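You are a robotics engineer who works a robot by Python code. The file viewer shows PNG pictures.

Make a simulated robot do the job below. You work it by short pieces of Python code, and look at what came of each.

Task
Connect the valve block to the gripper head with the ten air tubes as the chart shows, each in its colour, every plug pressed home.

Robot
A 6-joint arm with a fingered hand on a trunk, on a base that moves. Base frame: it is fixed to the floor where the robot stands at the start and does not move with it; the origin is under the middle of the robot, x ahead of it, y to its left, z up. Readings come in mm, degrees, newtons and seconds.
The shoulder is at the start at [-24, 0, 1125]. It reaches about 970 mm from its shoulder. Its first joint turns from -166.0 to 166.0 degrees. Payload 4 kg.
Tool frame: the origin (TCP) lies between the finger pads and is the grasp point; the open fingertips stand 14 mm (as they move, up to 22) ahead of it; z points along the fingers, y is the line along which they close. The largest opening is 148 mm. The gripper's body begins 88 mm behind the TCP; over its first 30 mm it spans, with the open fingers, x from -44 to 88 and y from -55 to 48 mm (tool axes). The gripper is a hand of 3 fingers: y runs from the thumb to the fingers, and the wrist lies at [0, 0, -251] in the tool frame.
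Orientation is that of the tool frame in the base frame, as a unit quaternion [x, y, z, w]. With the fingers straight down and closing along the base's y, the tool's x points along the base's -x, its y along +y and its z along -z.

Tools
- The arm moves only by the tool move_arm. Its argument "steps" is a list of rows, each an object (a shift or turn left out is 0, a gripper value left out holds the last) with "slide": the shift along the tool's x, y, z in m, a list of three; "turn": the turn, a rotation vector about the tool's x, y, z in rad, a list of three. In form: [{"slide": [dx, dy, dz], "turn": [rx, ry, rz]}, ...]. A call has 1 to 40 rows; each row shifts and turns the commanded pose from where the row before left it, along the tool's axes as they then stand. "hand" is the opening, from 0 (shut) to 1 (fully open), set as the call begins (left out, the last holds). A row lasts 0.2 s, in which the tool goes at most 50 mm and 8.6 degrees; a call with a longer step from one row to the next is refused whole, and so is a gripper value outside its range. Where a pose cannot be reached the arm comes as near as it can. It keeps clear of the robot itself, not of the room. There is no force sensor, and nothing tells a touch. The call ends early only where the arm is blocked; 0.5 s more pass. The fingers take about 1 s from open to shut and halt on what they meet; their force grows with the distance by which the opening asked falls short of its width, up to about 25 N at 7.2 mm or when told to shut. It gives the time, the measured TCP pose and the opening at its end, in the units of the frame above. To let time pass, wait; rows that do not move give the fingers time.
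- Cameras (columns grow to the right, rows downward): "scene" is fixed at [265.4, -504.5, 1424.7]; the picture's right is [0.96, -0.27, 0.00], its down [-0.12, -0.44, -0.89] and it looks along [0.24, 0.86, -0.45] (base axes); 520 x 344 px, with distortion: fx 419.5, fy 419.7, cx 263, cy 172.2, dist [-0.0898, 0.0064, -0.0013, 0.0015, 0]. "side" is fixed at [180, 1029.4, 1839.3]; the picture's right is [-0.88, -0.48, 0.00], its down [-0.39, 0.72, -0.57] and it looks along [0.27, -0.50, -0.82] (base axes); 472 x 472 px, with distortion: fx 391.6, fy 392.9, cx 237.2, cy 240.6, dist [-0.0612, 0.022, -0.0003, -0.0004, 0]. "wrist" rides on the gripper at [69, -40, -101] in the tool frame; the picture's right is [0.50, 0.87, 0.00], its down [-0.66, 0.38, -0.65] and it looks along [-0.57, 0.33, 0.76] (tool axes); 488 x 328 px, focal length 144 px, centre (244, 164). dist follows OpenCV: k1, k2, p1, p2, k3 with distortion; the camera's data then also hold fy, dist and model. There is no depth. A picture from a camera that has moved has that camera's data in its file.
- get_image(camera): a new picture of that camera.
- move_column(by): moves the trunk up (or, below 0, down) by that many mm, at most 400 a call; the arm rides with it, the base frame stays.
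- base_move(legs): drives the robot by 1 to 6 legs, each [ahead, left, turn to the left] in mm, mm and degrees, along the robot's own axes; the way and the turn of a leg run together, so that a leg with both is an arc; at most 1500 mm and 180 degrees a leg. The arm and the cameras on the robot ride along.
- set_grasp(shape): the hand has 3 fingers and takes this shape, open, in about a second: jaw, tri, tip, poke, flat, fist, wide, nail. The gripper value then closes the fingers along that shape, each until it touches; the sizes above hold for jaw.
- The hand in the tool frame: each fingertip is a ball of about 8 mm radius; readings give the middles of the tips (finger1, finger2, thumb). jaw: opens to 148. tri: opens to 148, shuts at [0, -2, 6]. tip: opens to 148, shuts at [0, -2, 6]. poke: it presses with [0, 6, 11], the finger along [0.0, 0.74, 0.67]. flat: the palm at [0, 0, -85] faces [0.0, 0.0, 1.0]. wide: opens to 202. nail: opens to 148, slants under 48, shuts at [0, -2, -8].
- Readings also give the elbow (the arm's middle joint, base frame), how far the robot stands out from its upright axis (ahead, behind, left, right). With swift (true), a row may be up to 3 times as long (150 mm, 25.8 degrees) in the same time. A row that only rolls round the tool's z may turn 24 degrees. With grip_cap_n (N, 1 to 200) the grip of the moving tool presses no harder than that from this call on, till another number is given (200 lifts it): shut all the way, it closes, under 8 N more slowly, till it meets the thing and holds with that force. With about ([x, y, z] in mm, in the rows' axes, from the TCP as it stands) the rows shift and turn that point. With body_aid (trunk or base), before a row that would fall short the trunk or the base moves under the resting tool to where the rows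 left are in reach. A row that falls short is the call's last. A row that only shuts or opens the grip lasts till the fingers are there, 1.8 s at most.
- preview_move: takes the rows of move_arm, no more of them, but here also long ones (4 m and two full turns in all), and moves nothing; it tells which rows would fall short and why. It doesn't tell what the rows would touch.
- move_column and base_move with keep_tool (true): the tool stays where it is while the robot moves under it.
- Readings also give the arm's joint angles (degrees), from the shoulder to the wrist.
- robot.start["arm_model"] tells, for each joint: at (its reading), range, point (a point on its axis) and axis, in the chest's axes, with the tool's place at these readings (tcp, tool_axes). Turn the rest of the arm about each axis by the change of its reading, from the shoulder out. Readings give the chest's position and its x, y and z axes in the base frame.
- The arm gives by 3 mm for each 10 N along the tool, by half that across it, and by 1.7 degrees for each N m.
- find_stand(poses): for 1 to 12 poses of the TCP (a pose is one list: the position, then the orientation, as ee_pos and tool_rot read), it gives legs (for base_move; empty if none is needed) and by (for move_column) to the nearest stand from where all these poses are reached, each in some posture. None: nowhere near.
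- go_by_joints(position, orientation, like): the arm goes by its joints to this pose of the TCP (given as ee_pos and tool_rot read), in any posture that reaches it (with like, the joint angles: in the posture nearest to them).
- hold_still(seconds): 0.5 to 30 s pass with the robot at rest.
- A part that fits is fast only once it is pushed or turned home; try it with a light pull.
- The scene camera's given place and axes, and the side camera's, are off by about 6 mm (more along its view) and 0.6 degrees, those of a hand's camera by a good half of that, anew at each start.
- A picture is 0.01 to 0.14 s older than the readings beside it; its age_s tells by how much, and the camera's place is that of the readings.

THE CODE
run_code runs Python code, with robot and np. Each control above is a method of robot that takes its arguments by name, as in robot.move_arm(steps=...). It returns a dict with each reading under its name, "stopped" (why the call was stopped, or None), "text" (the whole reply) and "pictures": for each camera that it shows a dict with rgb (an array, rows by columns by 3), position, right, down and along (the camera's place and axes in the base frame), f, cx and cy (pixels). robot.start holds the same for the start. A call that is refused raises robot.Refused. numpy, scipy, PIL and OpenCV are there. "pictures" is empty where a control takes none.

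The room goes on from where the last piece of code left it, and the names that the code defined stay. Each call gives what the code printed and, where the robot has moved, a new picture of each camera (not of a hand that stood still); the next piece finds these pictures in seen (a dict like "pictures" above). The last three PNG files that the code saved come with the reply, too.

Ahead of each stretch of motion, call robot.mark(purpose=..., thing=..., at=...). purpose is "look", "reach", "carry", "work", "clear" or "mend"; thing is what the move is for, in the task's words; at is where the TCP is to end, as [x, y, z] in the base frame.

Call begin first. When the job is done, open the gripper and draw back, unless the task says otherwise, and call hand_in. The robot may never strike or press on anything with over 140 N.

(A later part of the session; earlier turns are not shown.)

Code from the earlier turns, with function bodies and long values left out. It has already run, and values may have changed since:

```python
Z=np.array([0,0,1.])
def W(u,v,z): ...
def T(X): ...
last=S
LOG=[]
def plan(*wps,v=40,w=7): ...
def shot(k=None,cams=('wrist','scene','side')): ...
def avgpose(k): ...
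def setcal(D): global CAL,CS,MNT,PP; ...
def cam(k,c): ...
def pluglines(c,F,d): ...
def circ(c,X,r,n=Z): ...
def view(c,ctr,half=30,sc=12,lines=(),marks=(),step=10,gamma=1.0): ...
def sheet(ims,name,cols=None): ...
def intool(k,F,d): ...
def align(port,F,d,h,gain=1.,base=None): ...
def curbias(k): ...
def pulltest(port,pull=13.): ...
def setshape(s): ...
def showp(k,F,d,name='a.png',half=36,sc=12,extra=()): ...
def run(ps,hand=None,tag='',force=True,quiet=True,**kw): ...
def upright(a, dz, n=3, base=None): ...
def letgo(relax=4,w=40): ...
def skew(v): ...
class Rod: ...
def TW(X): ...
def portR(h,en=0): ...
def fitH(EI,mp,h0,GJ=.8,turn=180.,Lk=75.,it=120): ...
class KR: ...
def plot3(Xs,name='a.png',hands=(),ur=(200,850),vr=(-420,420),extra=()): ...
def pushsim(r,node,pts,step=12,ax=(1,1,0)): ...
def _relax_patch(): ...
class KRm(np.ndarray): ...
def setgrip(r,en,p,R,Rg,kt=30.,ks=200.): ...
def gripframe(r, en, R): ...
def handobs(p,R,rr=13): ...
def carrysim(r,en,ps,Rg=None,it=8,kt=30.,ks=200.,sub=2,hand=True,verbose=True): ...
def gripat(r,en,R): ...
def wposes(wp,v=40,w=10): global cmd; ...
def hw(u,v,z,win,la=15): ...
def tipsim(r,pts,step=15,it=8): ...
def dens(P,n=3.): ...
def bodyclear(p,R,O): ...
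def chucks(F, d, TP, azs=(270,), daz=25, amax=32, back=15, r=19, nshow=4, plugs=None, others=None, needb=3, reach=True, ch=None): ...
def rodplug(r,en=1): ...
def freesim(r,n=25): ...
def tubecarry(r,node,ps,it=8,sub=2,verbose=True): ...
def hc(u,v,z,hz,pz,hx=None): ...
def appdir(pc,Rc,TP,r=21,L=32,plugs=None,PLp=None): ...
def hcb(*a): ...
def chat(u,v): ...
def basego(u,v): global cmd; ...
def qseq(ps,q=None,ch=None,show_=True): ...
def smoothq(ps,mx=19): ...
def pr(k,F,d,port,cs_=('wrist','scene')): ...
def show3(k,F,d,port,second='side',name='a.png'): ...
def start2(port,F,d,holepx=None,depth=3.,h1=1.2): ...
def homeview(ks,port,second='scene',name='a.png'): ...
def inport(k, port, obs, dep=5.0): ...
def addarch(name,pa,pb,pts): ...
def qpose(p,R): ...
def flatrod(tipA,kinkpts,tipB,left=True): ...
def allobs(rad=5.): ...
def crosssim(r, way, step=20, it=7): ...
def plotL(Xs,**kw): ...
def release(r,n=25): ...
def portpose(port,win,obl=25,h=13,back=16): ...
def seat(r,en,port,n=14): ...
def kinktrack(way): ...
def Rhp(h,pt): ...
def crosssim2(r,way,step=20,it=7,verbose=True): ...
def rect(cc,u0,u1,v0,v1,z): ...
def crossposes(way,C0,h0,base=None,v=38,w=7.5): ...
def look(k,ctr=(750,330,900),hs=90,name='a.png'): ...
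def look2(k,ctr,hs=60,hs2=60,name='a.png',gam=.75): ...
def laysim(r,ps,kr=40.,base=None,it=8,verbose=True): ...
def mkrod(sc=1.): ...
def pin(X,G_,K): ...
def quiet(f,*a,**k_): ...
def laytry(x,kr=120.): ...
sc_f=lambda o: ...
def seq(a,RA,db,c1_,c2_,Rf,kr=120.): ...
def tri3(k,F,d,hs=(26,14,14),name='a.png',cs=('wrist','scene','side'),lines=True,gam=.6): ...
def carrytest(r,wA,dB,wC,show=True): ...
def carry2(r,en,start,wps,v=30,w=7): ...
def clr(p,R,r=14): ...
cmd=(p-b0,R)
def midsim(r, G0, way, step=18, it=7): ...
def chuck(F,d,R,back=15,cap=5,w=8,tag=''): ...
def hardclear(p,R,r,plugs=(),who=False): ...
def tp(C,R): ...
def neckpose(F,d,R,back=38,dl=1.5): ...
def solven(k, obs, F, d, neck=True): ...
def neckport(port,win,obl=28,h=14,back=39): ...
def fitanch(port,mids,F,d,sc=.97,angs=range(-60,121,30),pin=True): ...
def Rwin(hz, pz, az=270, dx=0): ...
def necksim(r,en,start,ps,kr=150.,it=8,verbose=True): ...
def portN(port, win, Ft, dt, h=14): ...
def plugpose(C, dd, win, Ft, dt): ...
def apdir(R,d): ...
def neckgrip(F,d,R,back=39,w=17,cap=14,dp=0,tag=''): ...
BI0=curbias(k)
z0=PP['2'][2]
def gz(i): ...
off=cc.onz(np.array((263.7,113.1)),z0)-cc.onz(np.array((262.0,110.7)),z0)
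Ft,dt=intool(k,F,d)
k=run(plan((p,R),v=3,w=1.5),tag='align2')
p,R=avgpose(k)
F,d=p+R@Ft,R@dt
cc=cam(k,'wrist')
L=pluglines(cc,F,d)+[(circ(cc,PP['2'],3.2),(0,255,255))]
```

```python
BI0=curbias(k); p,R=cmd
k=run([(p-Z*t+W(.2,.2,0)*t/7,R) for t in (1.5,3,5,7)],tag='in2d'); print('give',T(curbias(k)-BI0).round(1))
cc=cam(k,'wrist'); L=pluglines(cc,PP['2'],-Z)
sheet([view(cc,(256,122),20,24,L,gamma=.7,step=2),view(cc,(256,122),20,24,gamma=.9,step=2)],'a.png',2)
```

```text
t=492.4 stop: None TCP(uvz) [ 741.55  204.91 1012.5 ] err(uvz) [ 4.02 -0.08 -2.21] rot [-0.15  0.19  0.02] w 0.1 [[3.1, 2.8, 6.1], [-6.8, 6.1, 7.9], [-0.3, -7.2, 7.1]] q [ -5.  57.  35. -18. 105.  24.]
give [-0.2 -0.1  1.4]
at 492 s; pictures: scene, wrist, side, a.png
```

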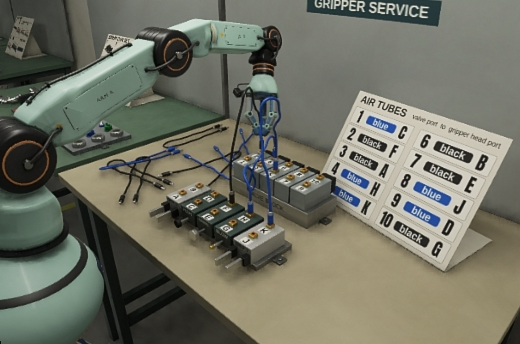

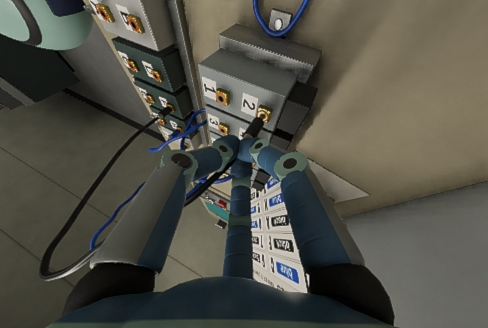

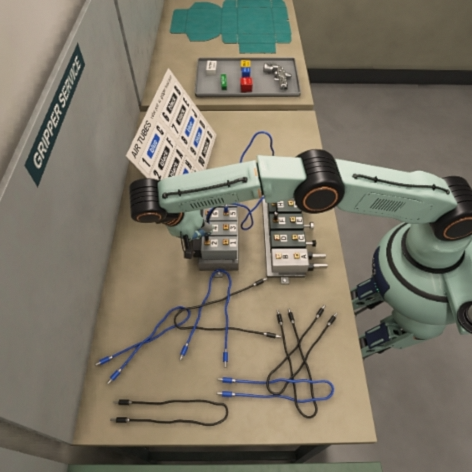

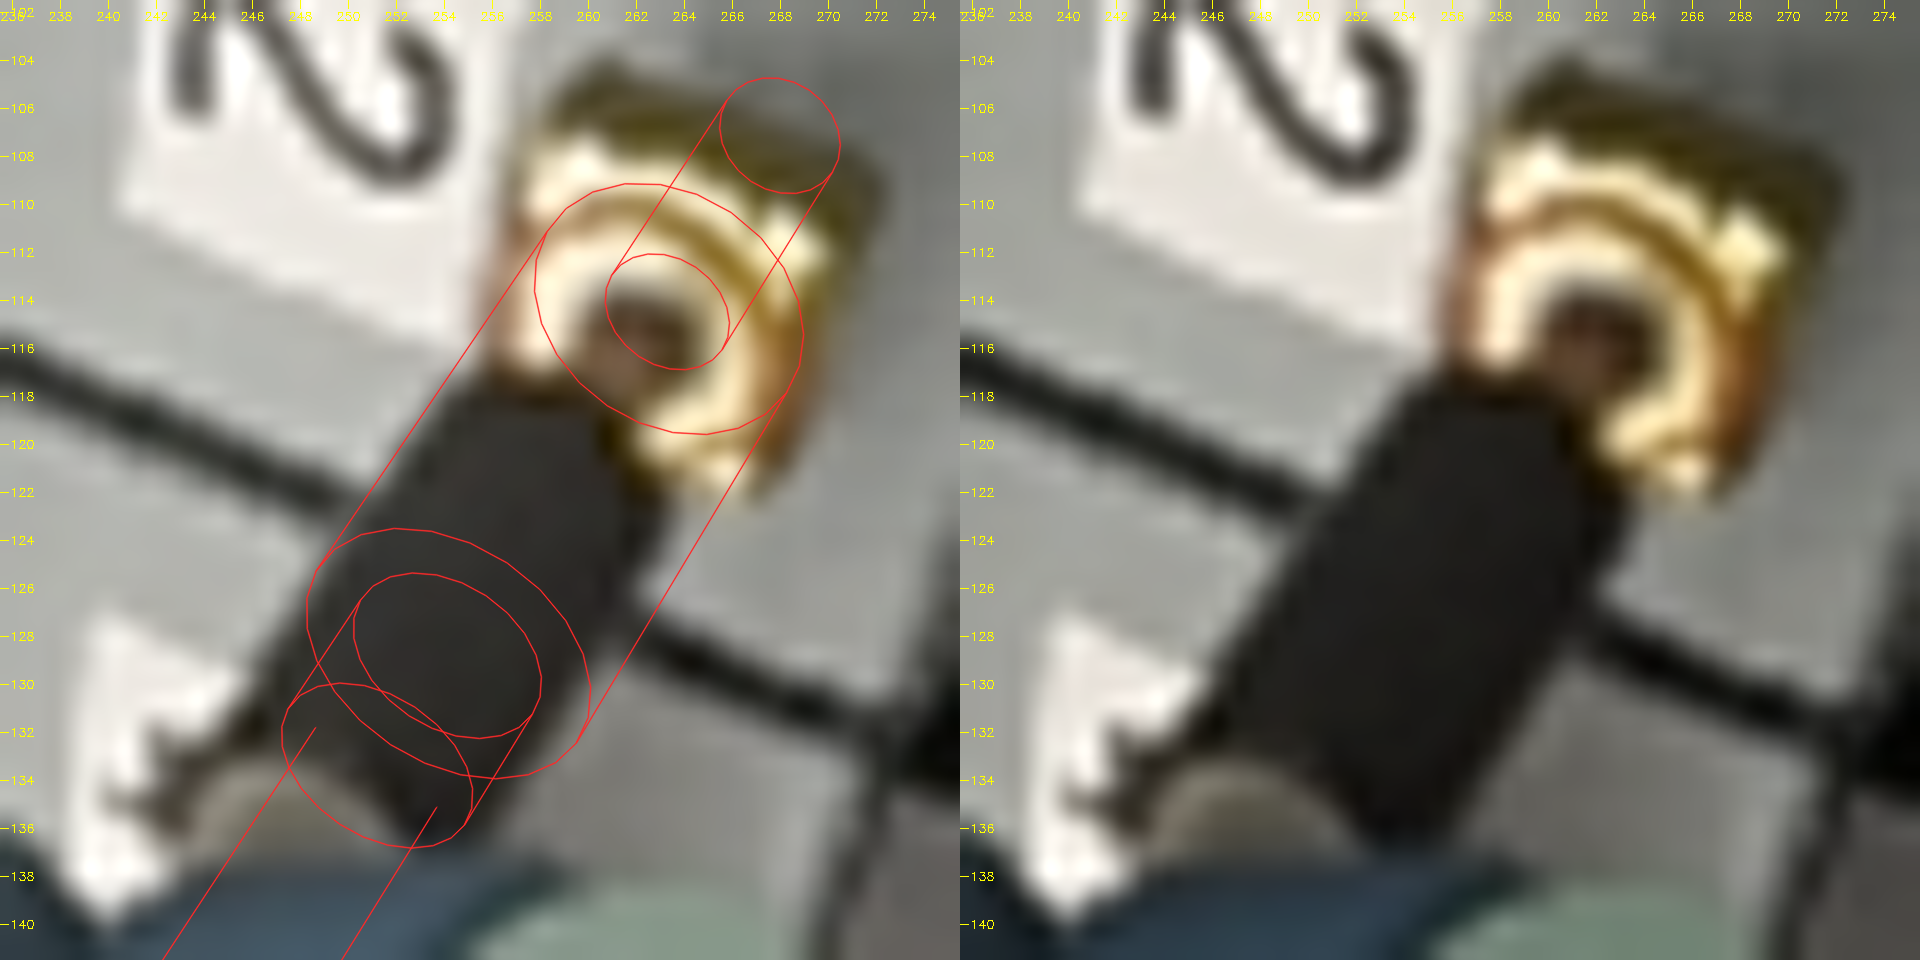

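```python
p,R=cmd
k=run([(p-Z*t+W(.3,.3,0)*t/12,R) for t in (2.5,5,7.5,10,12)],tag='in2e'); print('give',T(curbias(k)-BI0).round(1),last['fingertips'])
def hv(ks,port,half=20,sc=16,gam=.6,zz=8):
    ims=[]
    for kk in ks:
        cc=cam(kk,'wrist'); ims.append(view(cc,cc.proj(PP[port]+Z*zz),half,sc,pluglines(cc,PP[port],-Z),gamma=gam,step=2))
    sheet(ims,'a.png',3 if len(ks)>2 else len(ks))
hv([229,k],'2',sc=24)
```

```text
t=493.9 stop: None TCP(uvz) [ 742.01  206.15 1003.7 ] err(uvz) [4.18 0.85 0.99] rot [-0.35 -0.01 -0.07] w 0.1 [[3.1, 2.8, 6.1], [-6.8, 6.1, 7.9], [-0.3, -7.2, 7.1]] q [ -5.  58.  36. -18. 104.  25.]
give [-0.7  0.8  3.9] [[3.1, 2.8, 6.1], [-6.8, 6.1, 7.9], [-0.3, -7.2, 7.1]]
at 494 s; pictures: scene, wrist, side, a.png
```

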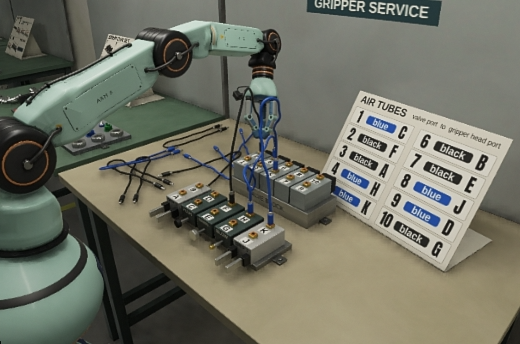

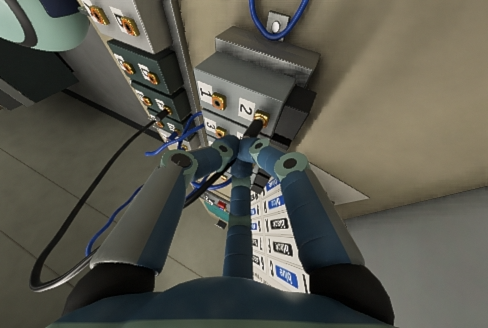

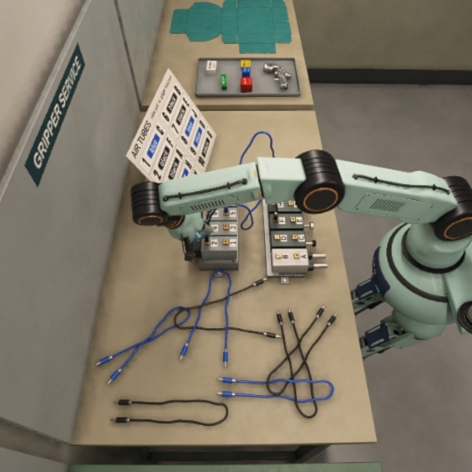

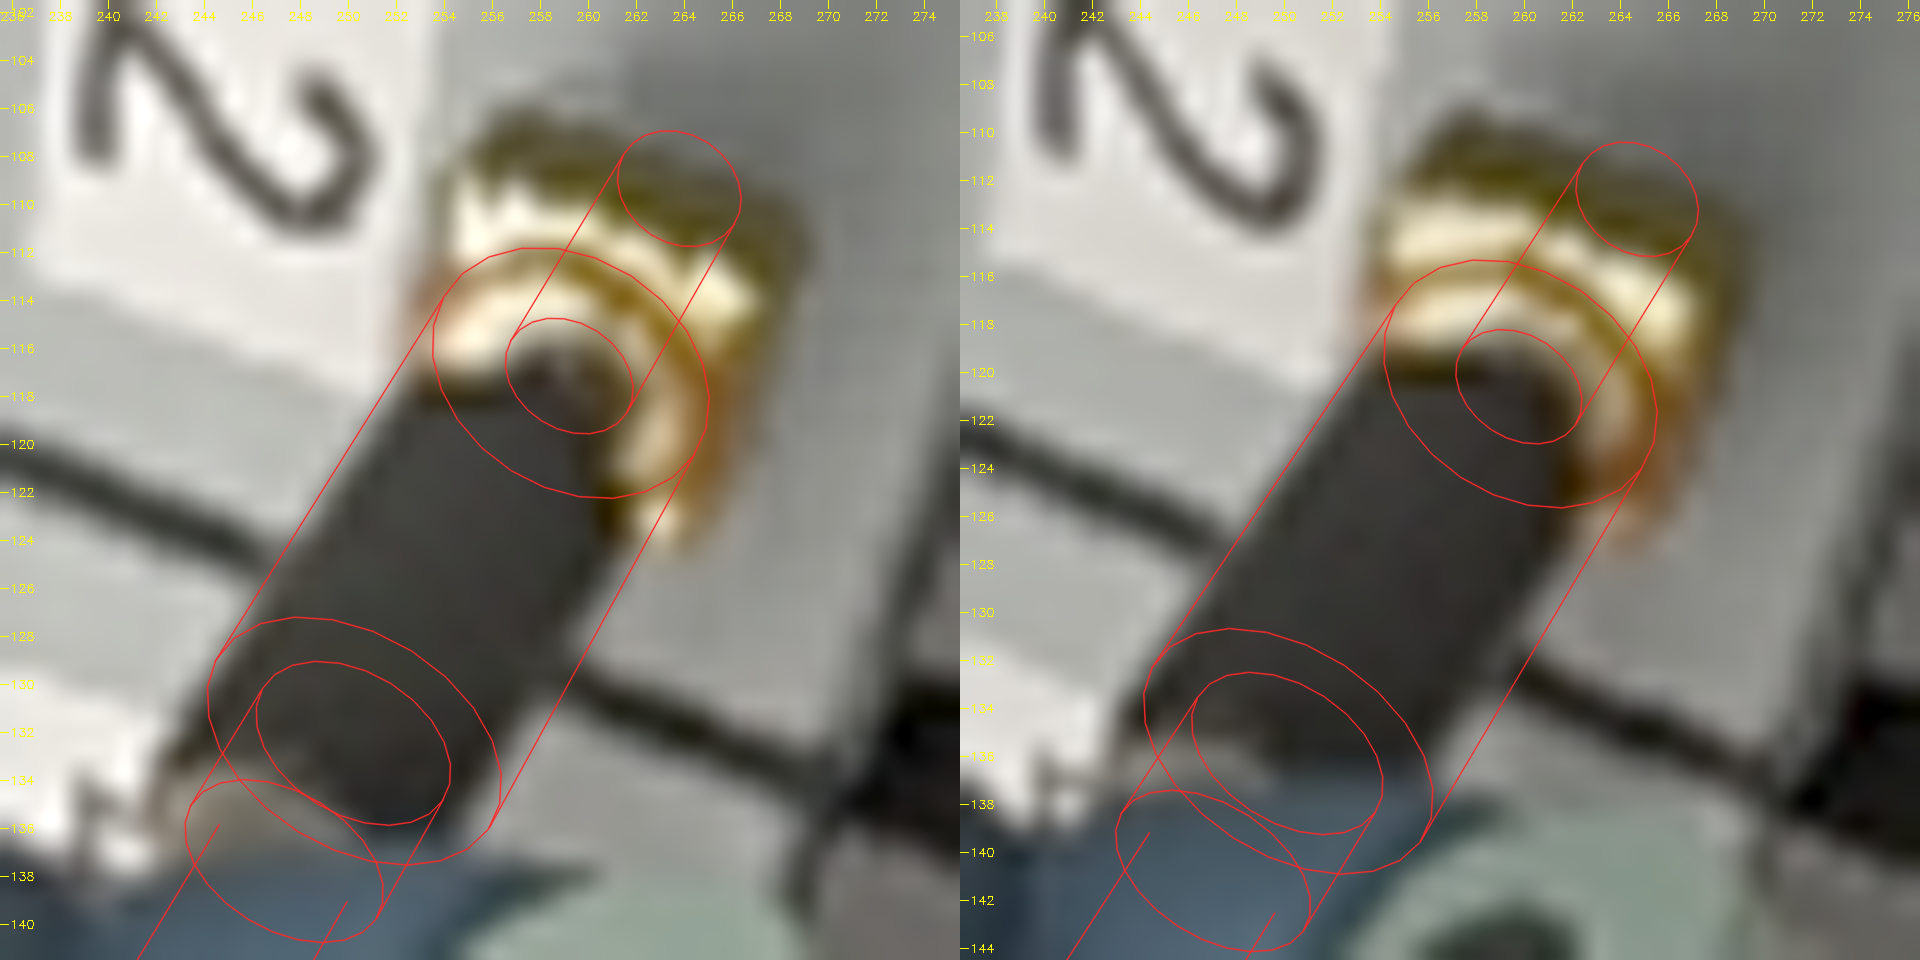

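```python
p,R=cmd
k=run([(p-Z*t+W(.6,0,0)*t/12,R) for t in (2.5,5,7.5,10,12.5,12.5)],tag='press2b',grip_cap_n=22); print('give',T(curbias(k)-BI0).round(1),last['fingertips'])
hv([230,k],'2',sc=24)
```

```text
t=495.2 stop: None TCP(uvz) [743.39 207.78 995.9 ] err(uvz) [4.93 2.48 5.69] rot [-0.42 -0.18 -0.11] w 0.1 [[2.7, 3.7, 5.0], [-6.8, 6.1, 7.9], [-0.3, -7.2, 7.1]] q [ -5.  58.  36. -19. 104.  25.]
give [0.1 1.3 8.7] [[2.7, 3.7, 5.0], [-6.8, 6.1, 7.9], [-0.3, -7.2, 7.1]]
at 495 s; pictures: scene, wrist, side, a.png
```

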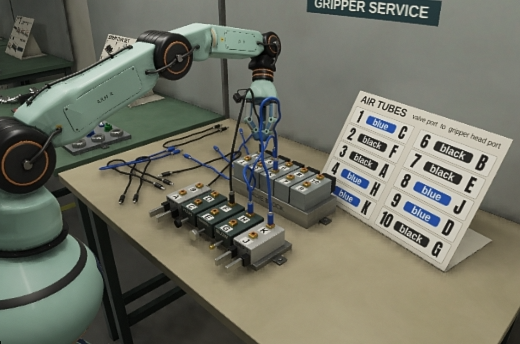

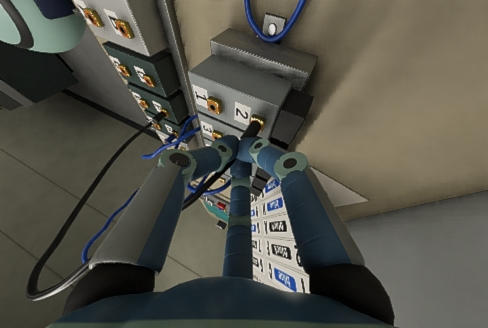

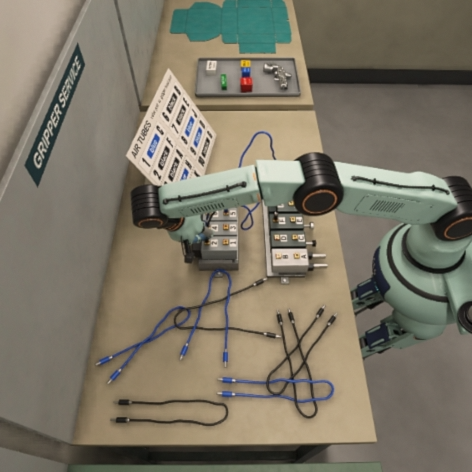

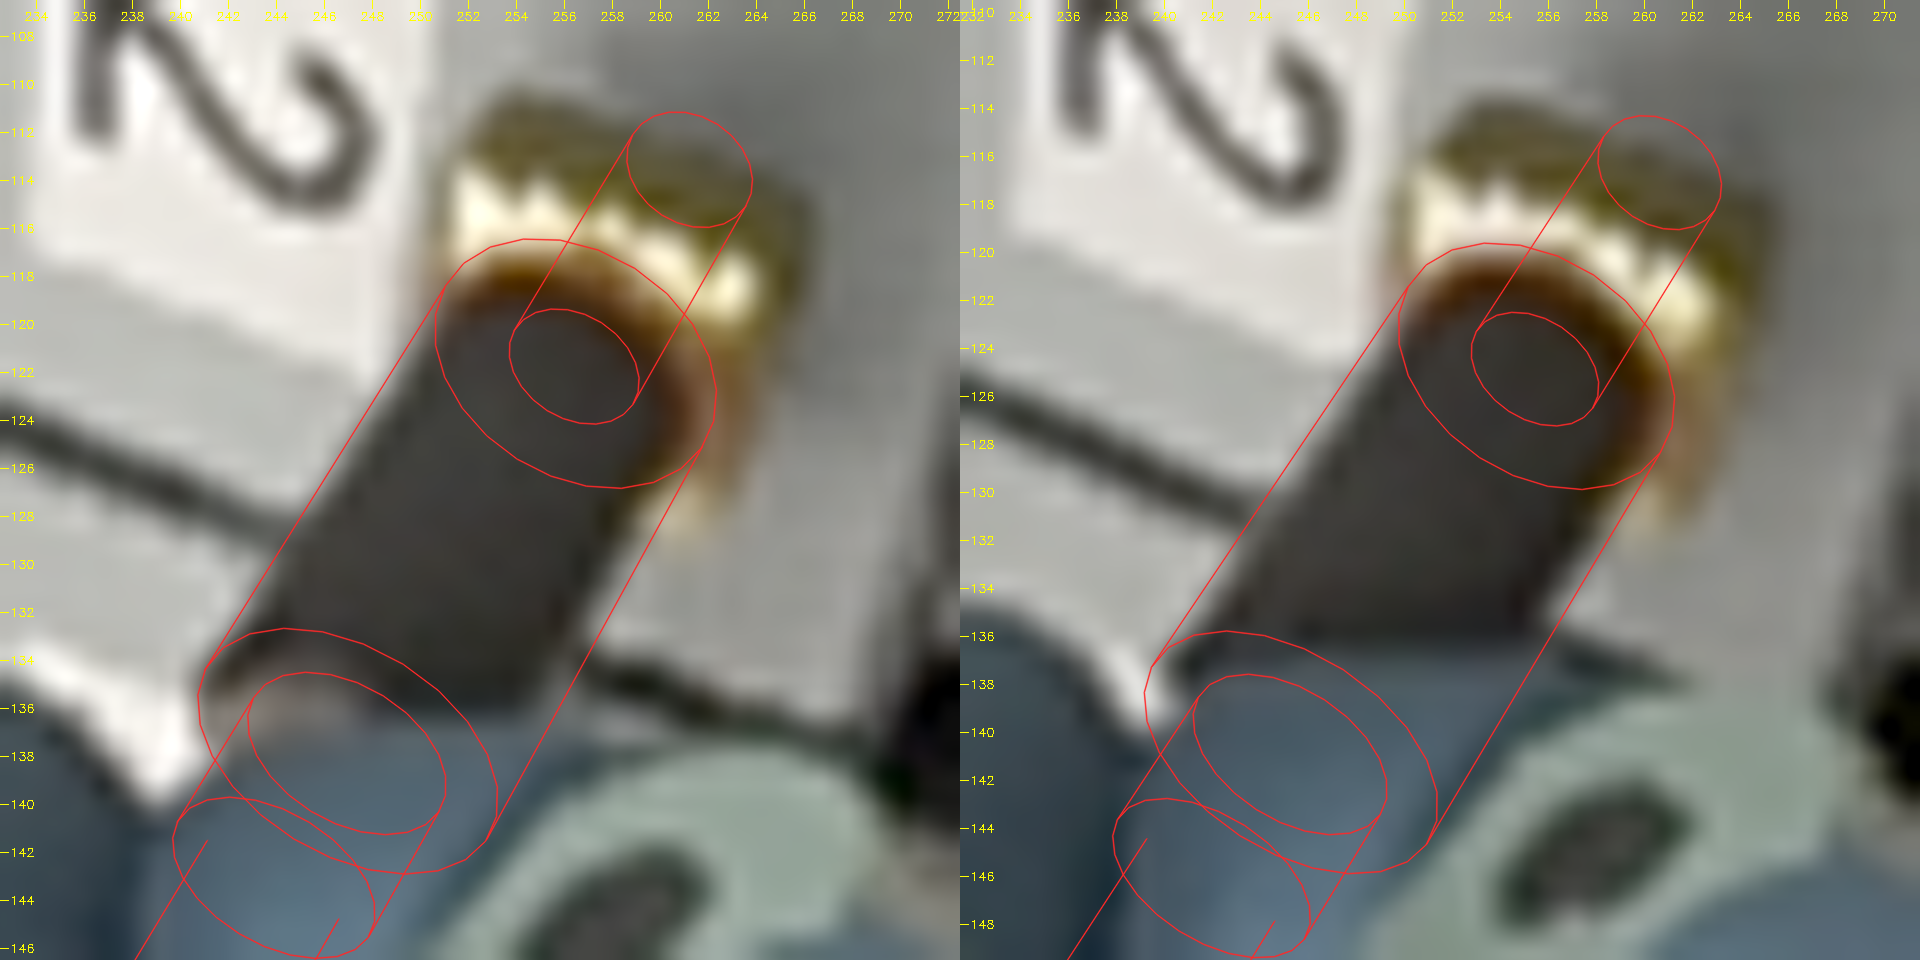

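```python
k1=k
k=pulltest('2',18); print(last['fingertips'])
hv([k1,k],'2',sc=24)
```

```text
t=496.2 stop: None TCP(uvz) [ 743.09  206.23 1003.2 ] err(uvz) [ 4.63  0.93 -5.01] rot [ 0.03 -0.01 -0.07] w 0.1 [[3.3, 2.4, 5.7], [-6.8, 6.1, 7.9], [-0.3, -7.2, 7.1]] q [ -5.  57.  36. -18. 104.  25.]
pull give [-0.1  0.8 -1.8]
[[3.3, 2.4, 5.7], [-6.8, 6.1, 7.9], [-0.3, -7.2, 7.1]]
at 496 s; pictures: scene, wrist, side, a.png
```

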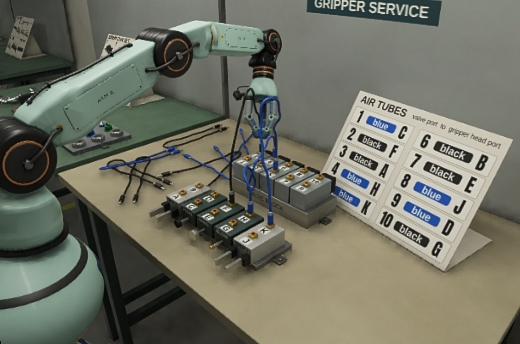

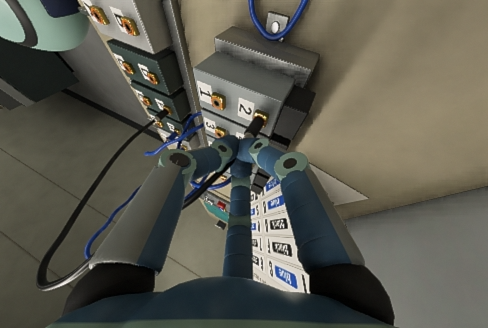

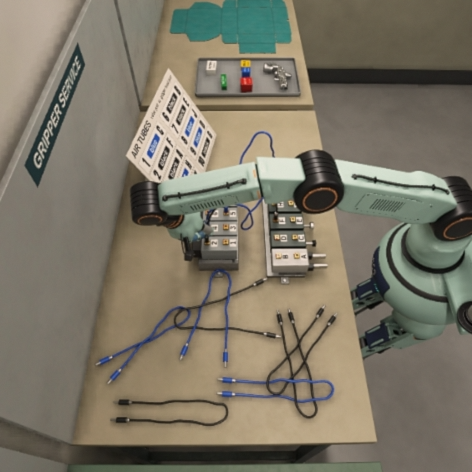

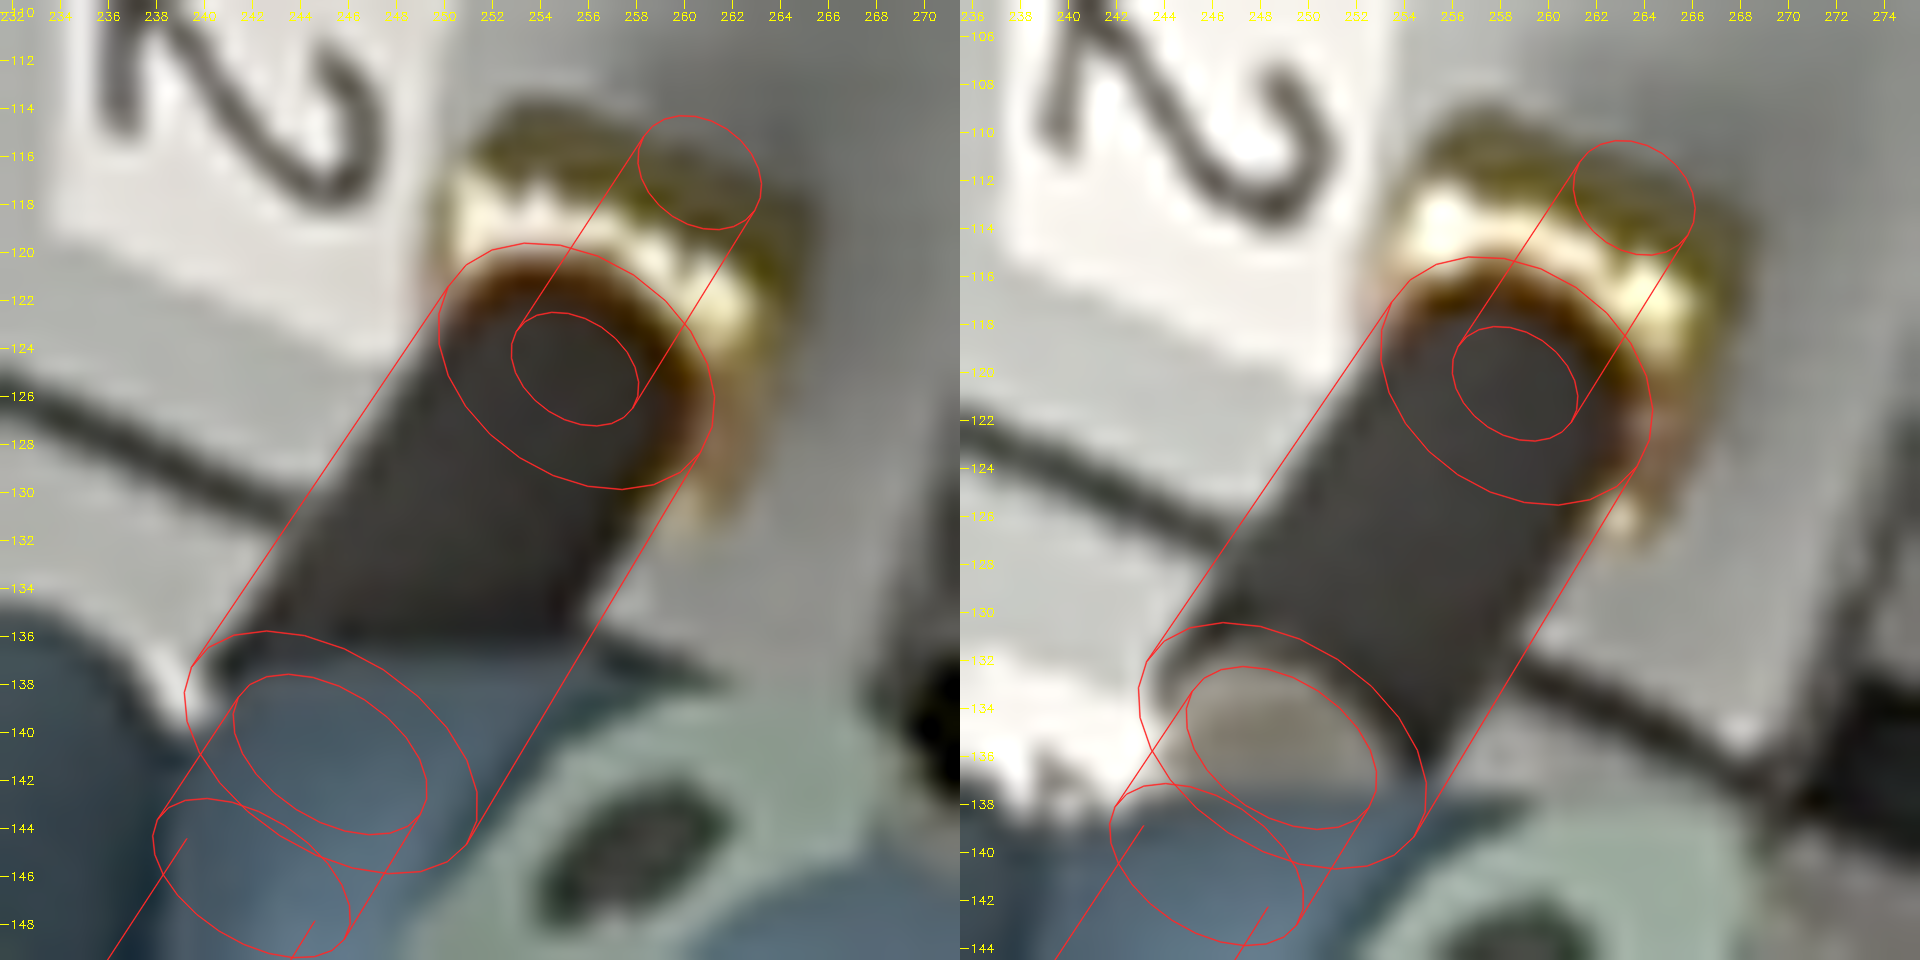

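```python
p,R=cmd
k=run([(p+Z*t,R) for t in (2,4,5.5)],tag='pull2d'); print('give',T(curbias(k)-BI0).round(1),last['fingertips'])
hv([k-1,k],'2',sc=24)
```

```text
t=497.1 stop: None TCP(uvz) [ 743.66  206.02 1007.3 ] err(uvz) [ 5.2   0.72 -6.41] rot [0.03 0.12 0.07] w 0.1 [[3.3, 2.4, 5.7], [-6.8, 6.1, 7.9], [-0.3, -7.2, 7.1]] q [ -5.  58.  36. -18. 104.  25.]
give [ 0.8  0.5 -4. ] [[3.3, 2.4, 5.7], [-6.8, 6.1, 7.9], [-0.3, -7.2, 7.1]]
at 497 s; pictures: scene, wrist, side, a.png
```

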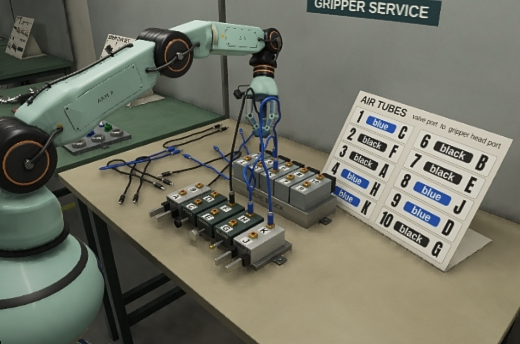

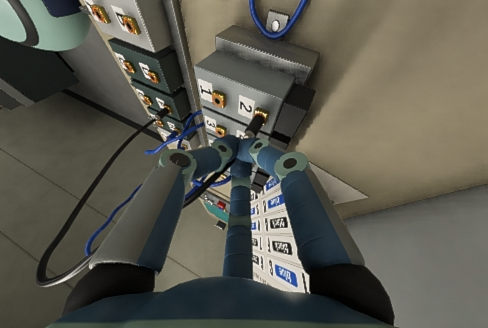

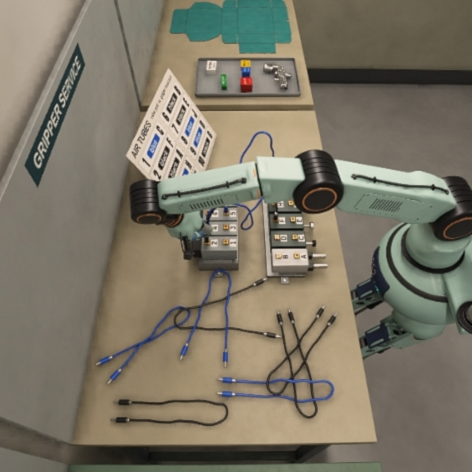

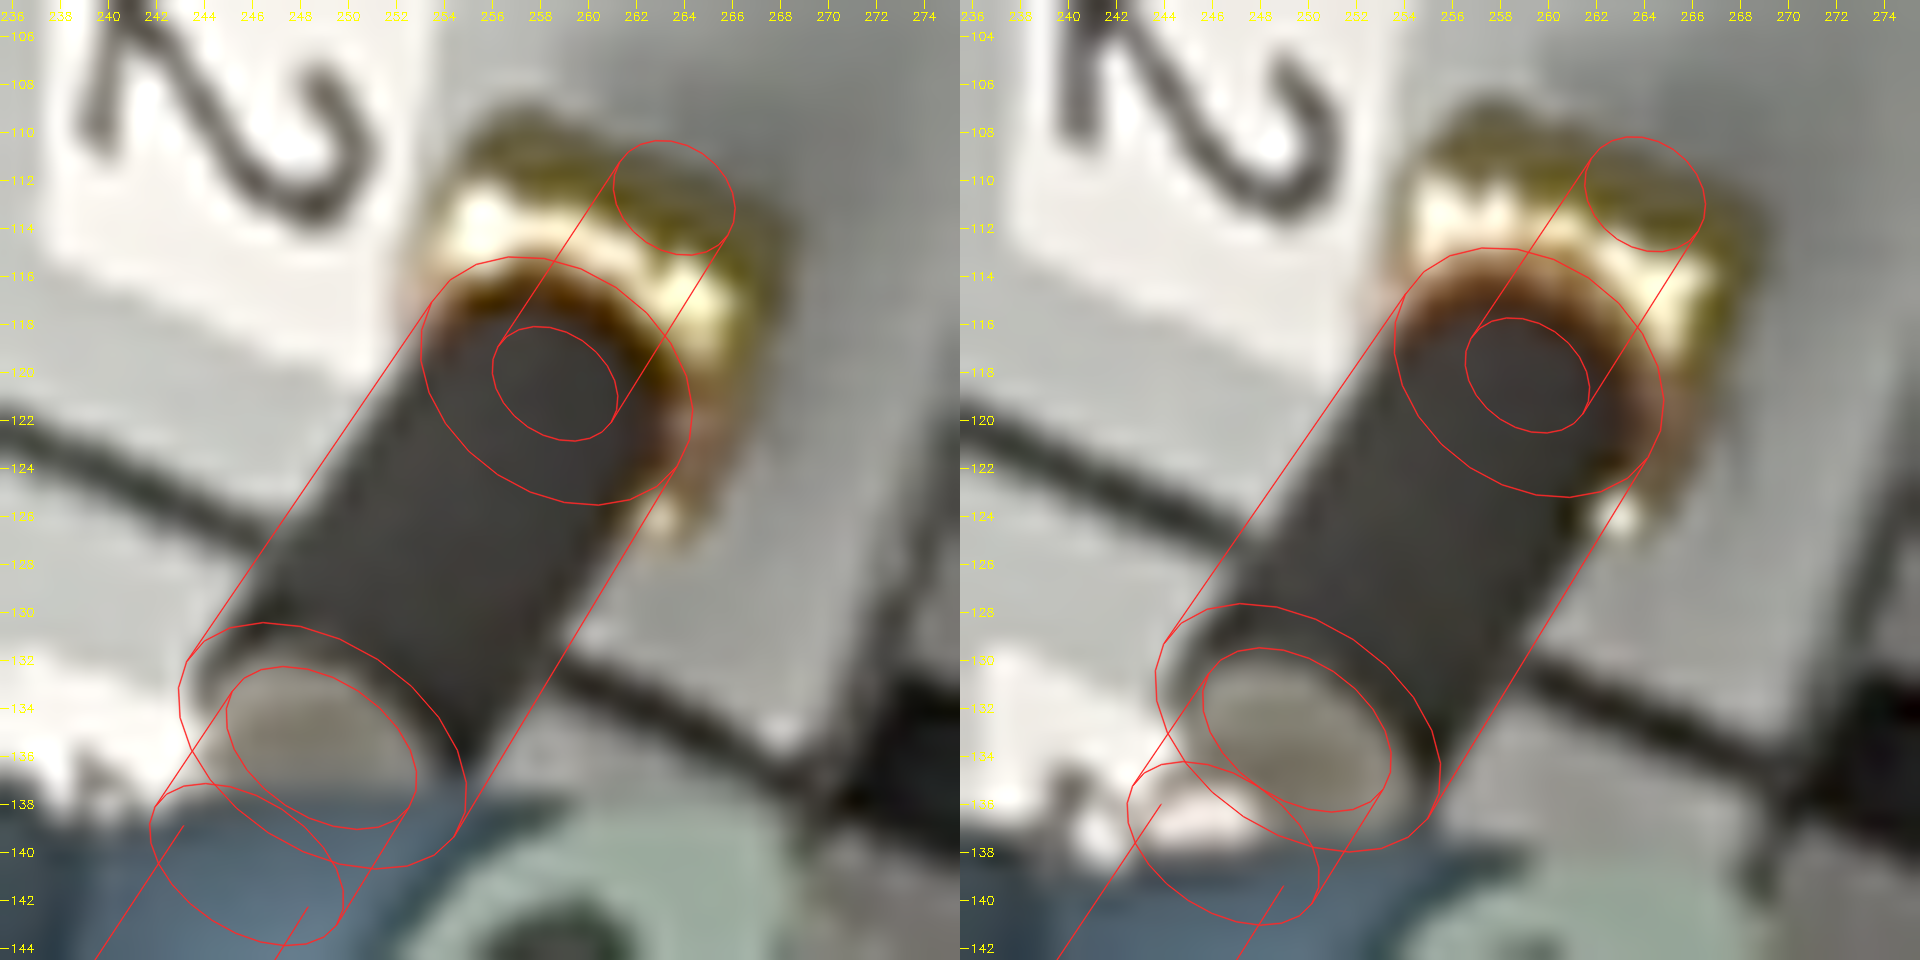

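```python
p,R=cmd
k=run([(p-Z*t,R) for t in (3,6,8.5)],tag='relax2'); print('give',T(curbias(k)-BI0).round(1),last['fingertips'])
hv([k-2,k-1,k],'2',sc=16)
```

```text
t=498.0 stop: None TCP(uvz) [ 742.89  206.69 1003.8 ] err(uvz) [ 4.43  1.39 -1.41] rot [-0.11  0.06 -0.05] w 0.1 [[3.3, 2.4, 5.7], [-6.8, 6.1, 7.9], [-0.3, -7.2, 7.1]] q [ -5.  58.  36. -18. 104.  25.]
give [-0.1  1.   1.2] [[3.3, 2.4, 5.7], [-6.8, 6.1, 7.9], [-0.3, -7.2, 7.1]]
at 498 s; pictures: scene, wrist, side, a.png
```

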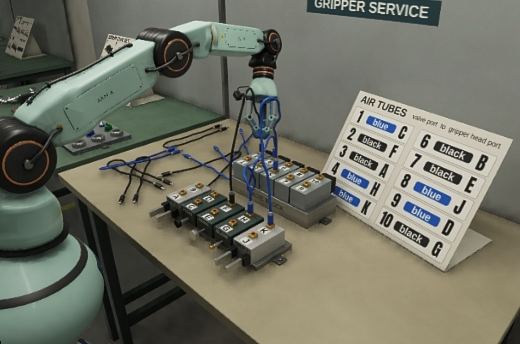

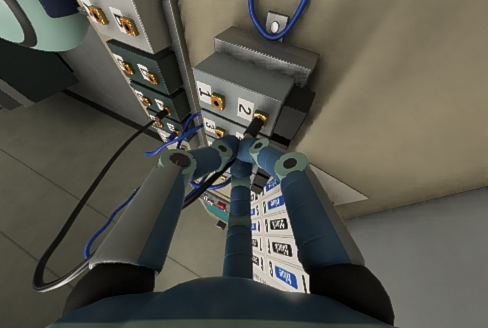

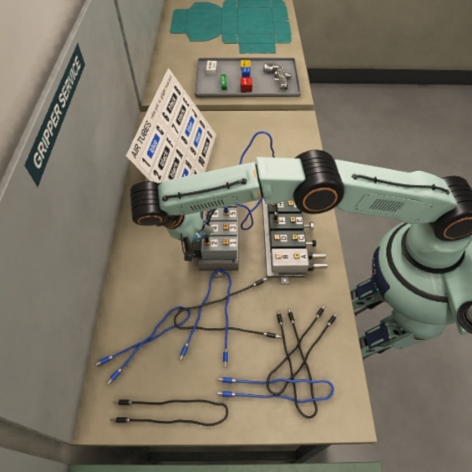

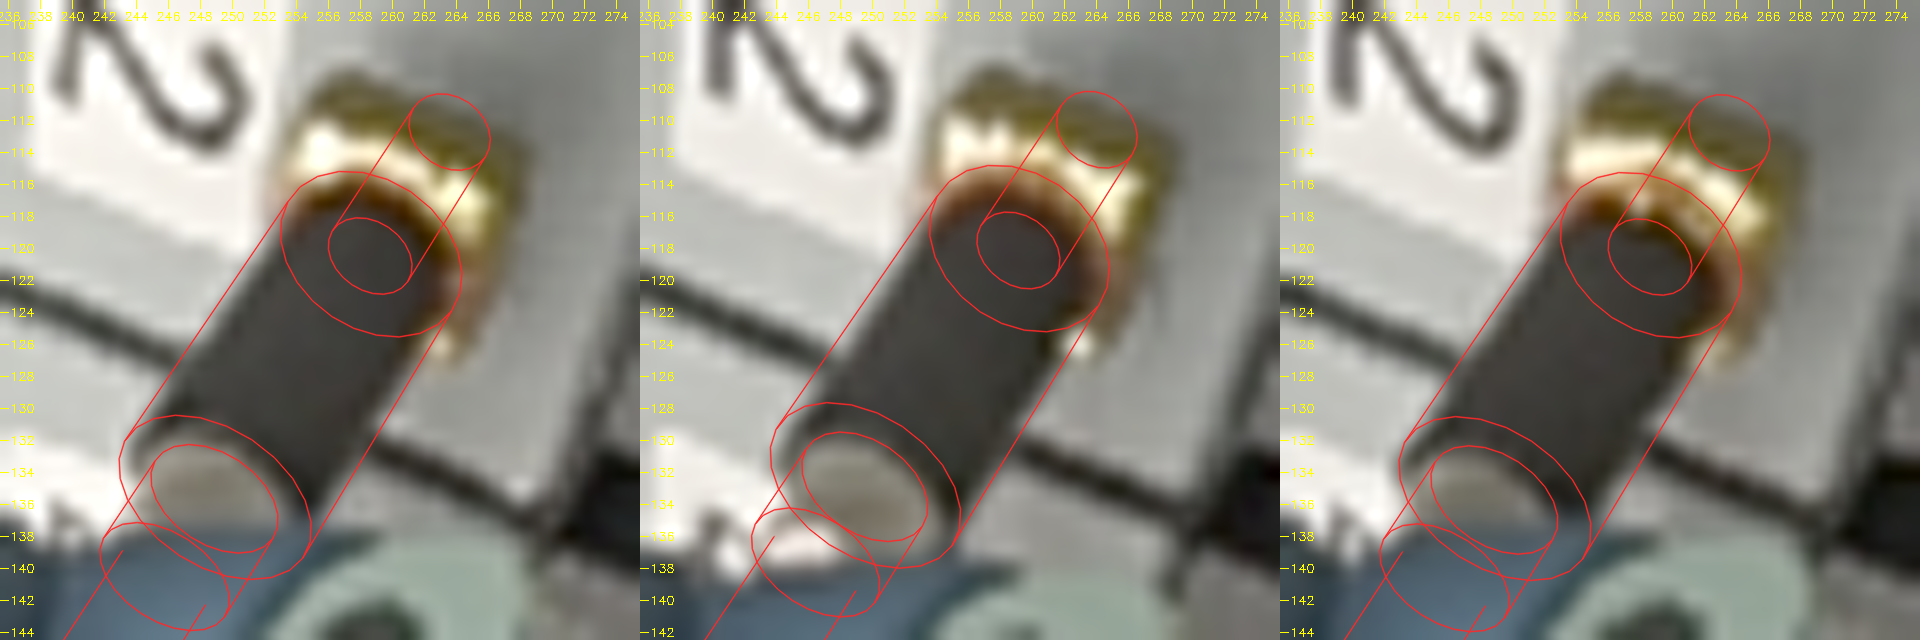

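```python
ka=[i for i,l in enumerate(LOG) if l['tag']=='align2'][-1]
p1,R1=LOG[ka]['cmd']; p,R=cmd; print(ka,T(p1-p))
robot.mark(purpose='mend',thing='lift the loosened plug clear of port 2',at=[float(x) for x in p1+Z*2])
tg=p1+Z*2
k=run([(p+(tg-p)*t,R) for t in (.2,.4,.55,.7,.85,1)],tag='clear2b',grip_cap_n=18); print('give',T(curbias(k)-BI0).round(1),last['fingertips'])
p,R=avgpose(k); F,d=p+R@Ft,R@dt
print(T(F+14*d)-T(PP['2']),T(d))
tri3(k,F,d,(20,12,12)); pr(k,F,d,'2',('wrist',))
```

```text
235 [-1.12 -0.5  16.5 ]
t=499.7 stop: None TCP(uvz) [ 742.61  207.42 1014.9 ] err(uvz) [ 5.28  2.62 -8.81] rot [ 0.41 -0.   -0.07] w 0.1 [[3.3, 2.4, 5.7], [-6.8, 6.1, 7.9], [-0.1, -5.4, 6.4]] q [ -5.  56.  36. -18. 105.  24.]
give [ 0.7  2.4 -6.1] [[3.3, 2.4, 5.7], [-6.8, 6.1, 7.9], [-0.1, -5.4, 6.4]]
[ 0.54  1.98 -2.17] [ 0.01  0.01 -1.  ]
wrist {'tip': (264.1, 113.0), 'front': (259.1, 120.8), 'rear': (249.2, 136.1), 'end': (246.1, 140.9)}
scene {'tip': (260.6, 151.8), 'front': (260.6, 147.2), 'rear': (260.5, 139.1), 'end': (260.5, 136.7)}
side {'tip': (206.2, 242.4), 'front': (205.9, 239.5), 'rear': (205.4, 234.3), 'end': (205.2, 232.8)}
wrist {'tip': (264.1, 113.0), 'front': (259.1, 120.8), 'rear': (249.2, 136.1), 'end': (246.1, 140.9)} hole [262.5 115.4]
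at 500 s; pictures: scene, wrist, side, a.png
```

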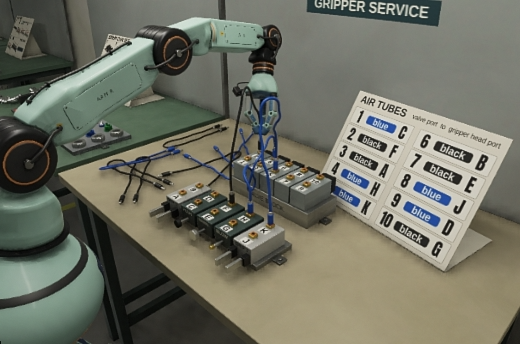

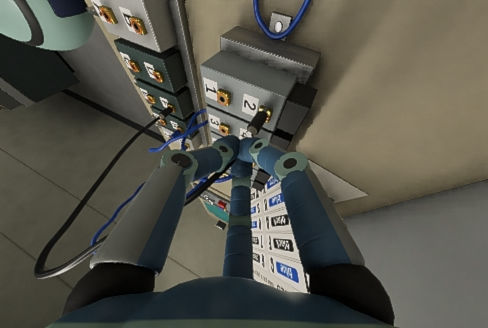

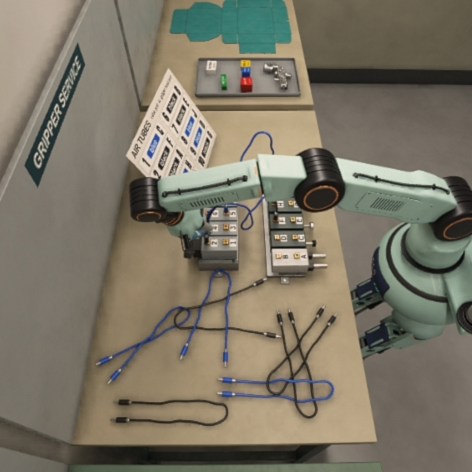

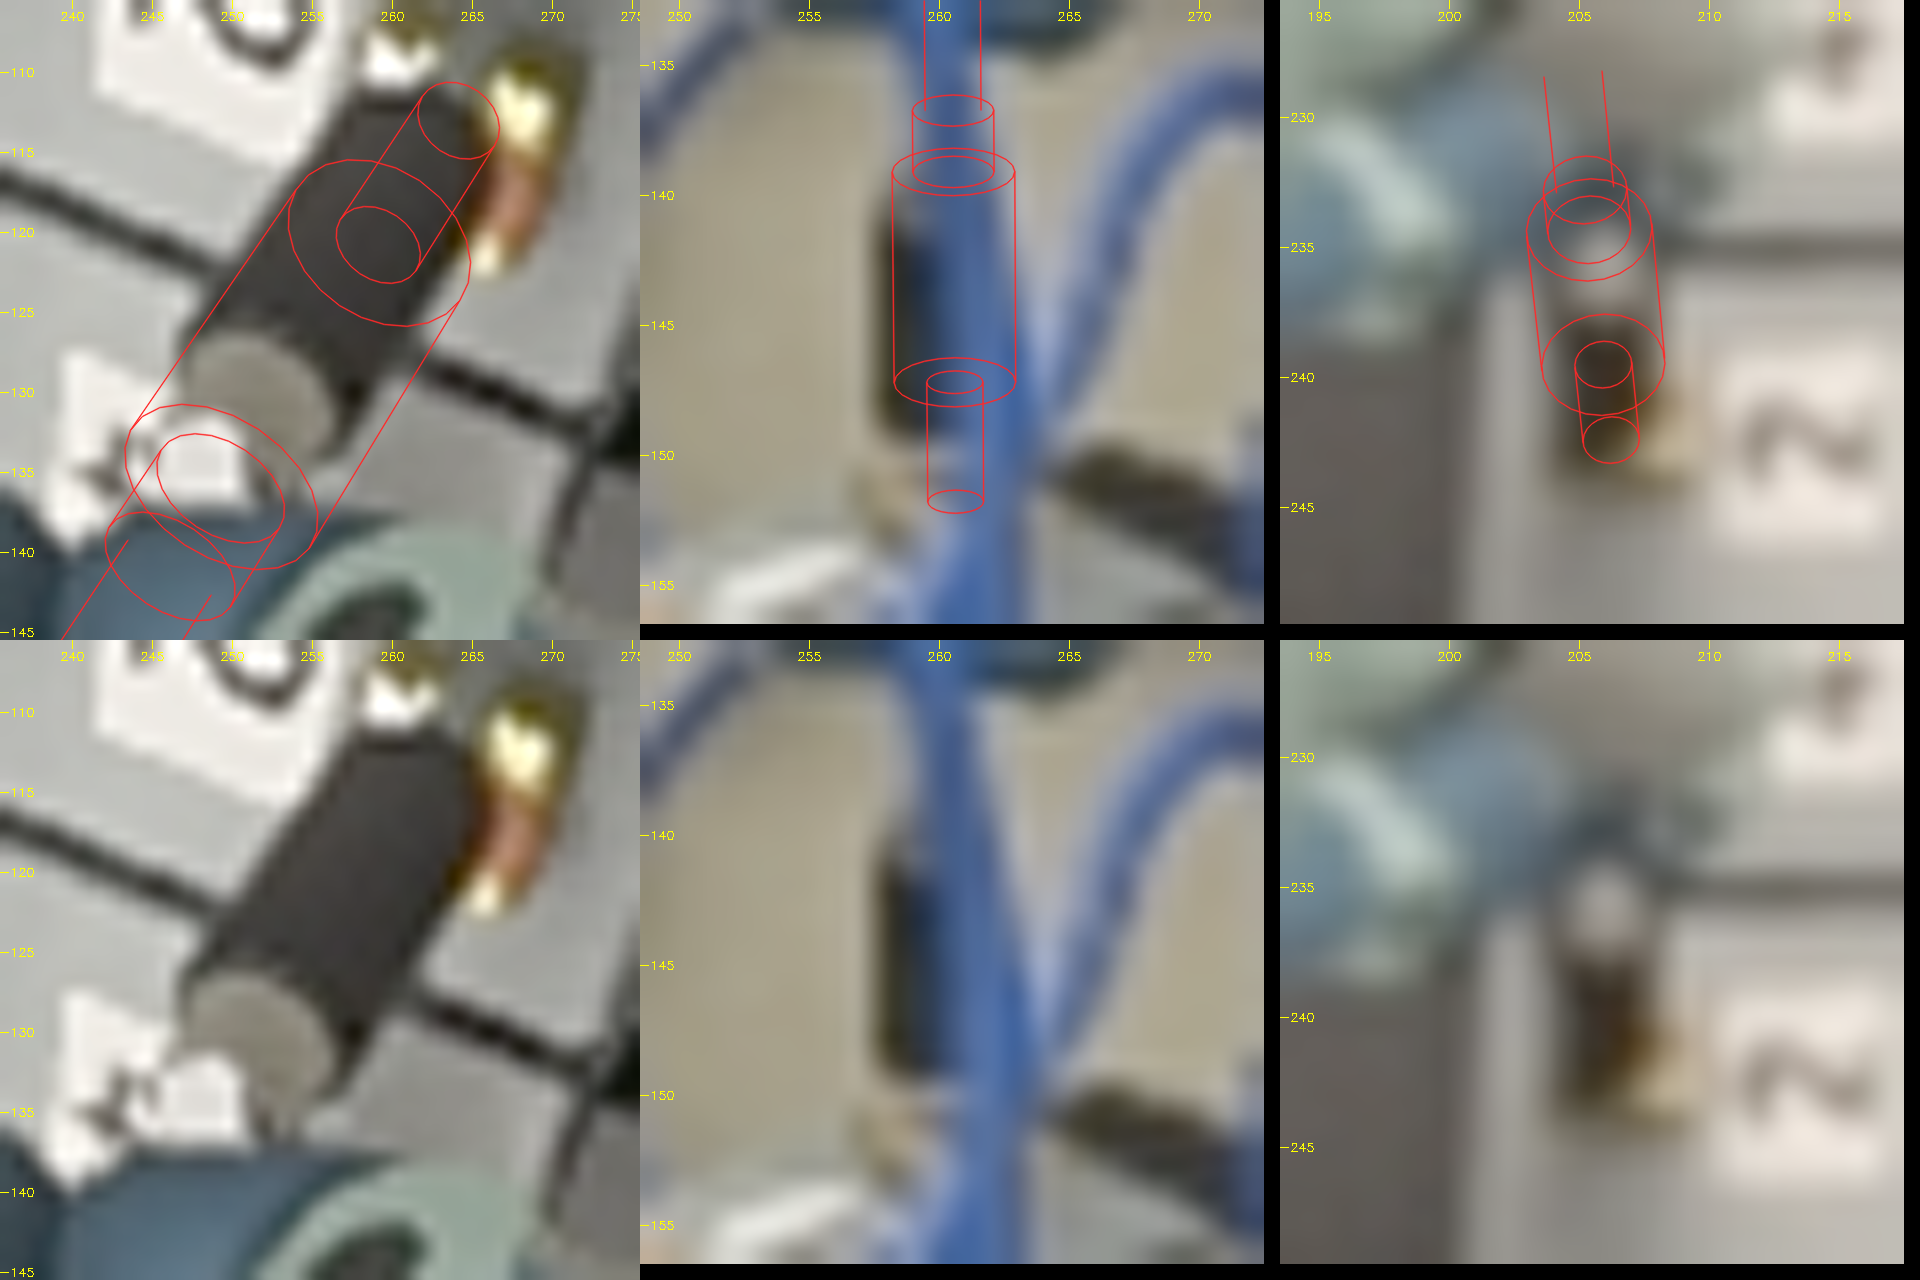

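```python
import copy
old=dict(LOG[k]['pics']); shot(k)
print(T(curbias(k)-BI0).round(1))
ims=[]
for c_,h_ in (('wrist',20),('scene',12),('side',12)):
    cc=cam(k,c_); ims.append(view(cc,cc.proj(PP['2']+Z*12),h_,640//(2*h_),pluglines(cc,PP['2'],-Z),gamma=.6,step=5))
for c_,h_ in (('wrist',20),('scene',12),('side',12)):
    cc=cam(k-3,c_); ims.append(view(cc,cc.proj(PP['2']+Z*12),h_,640//(2*h_),pluglines(cc,PP['2'],-Z),gamma=.6,step=5))
sheet(ims,'a.png',3); print(LOG[k-3]['tag'])
```

```text
[ 0.6  2.1 -5.4]
pull2
at 504 s; pictures: a.png
```

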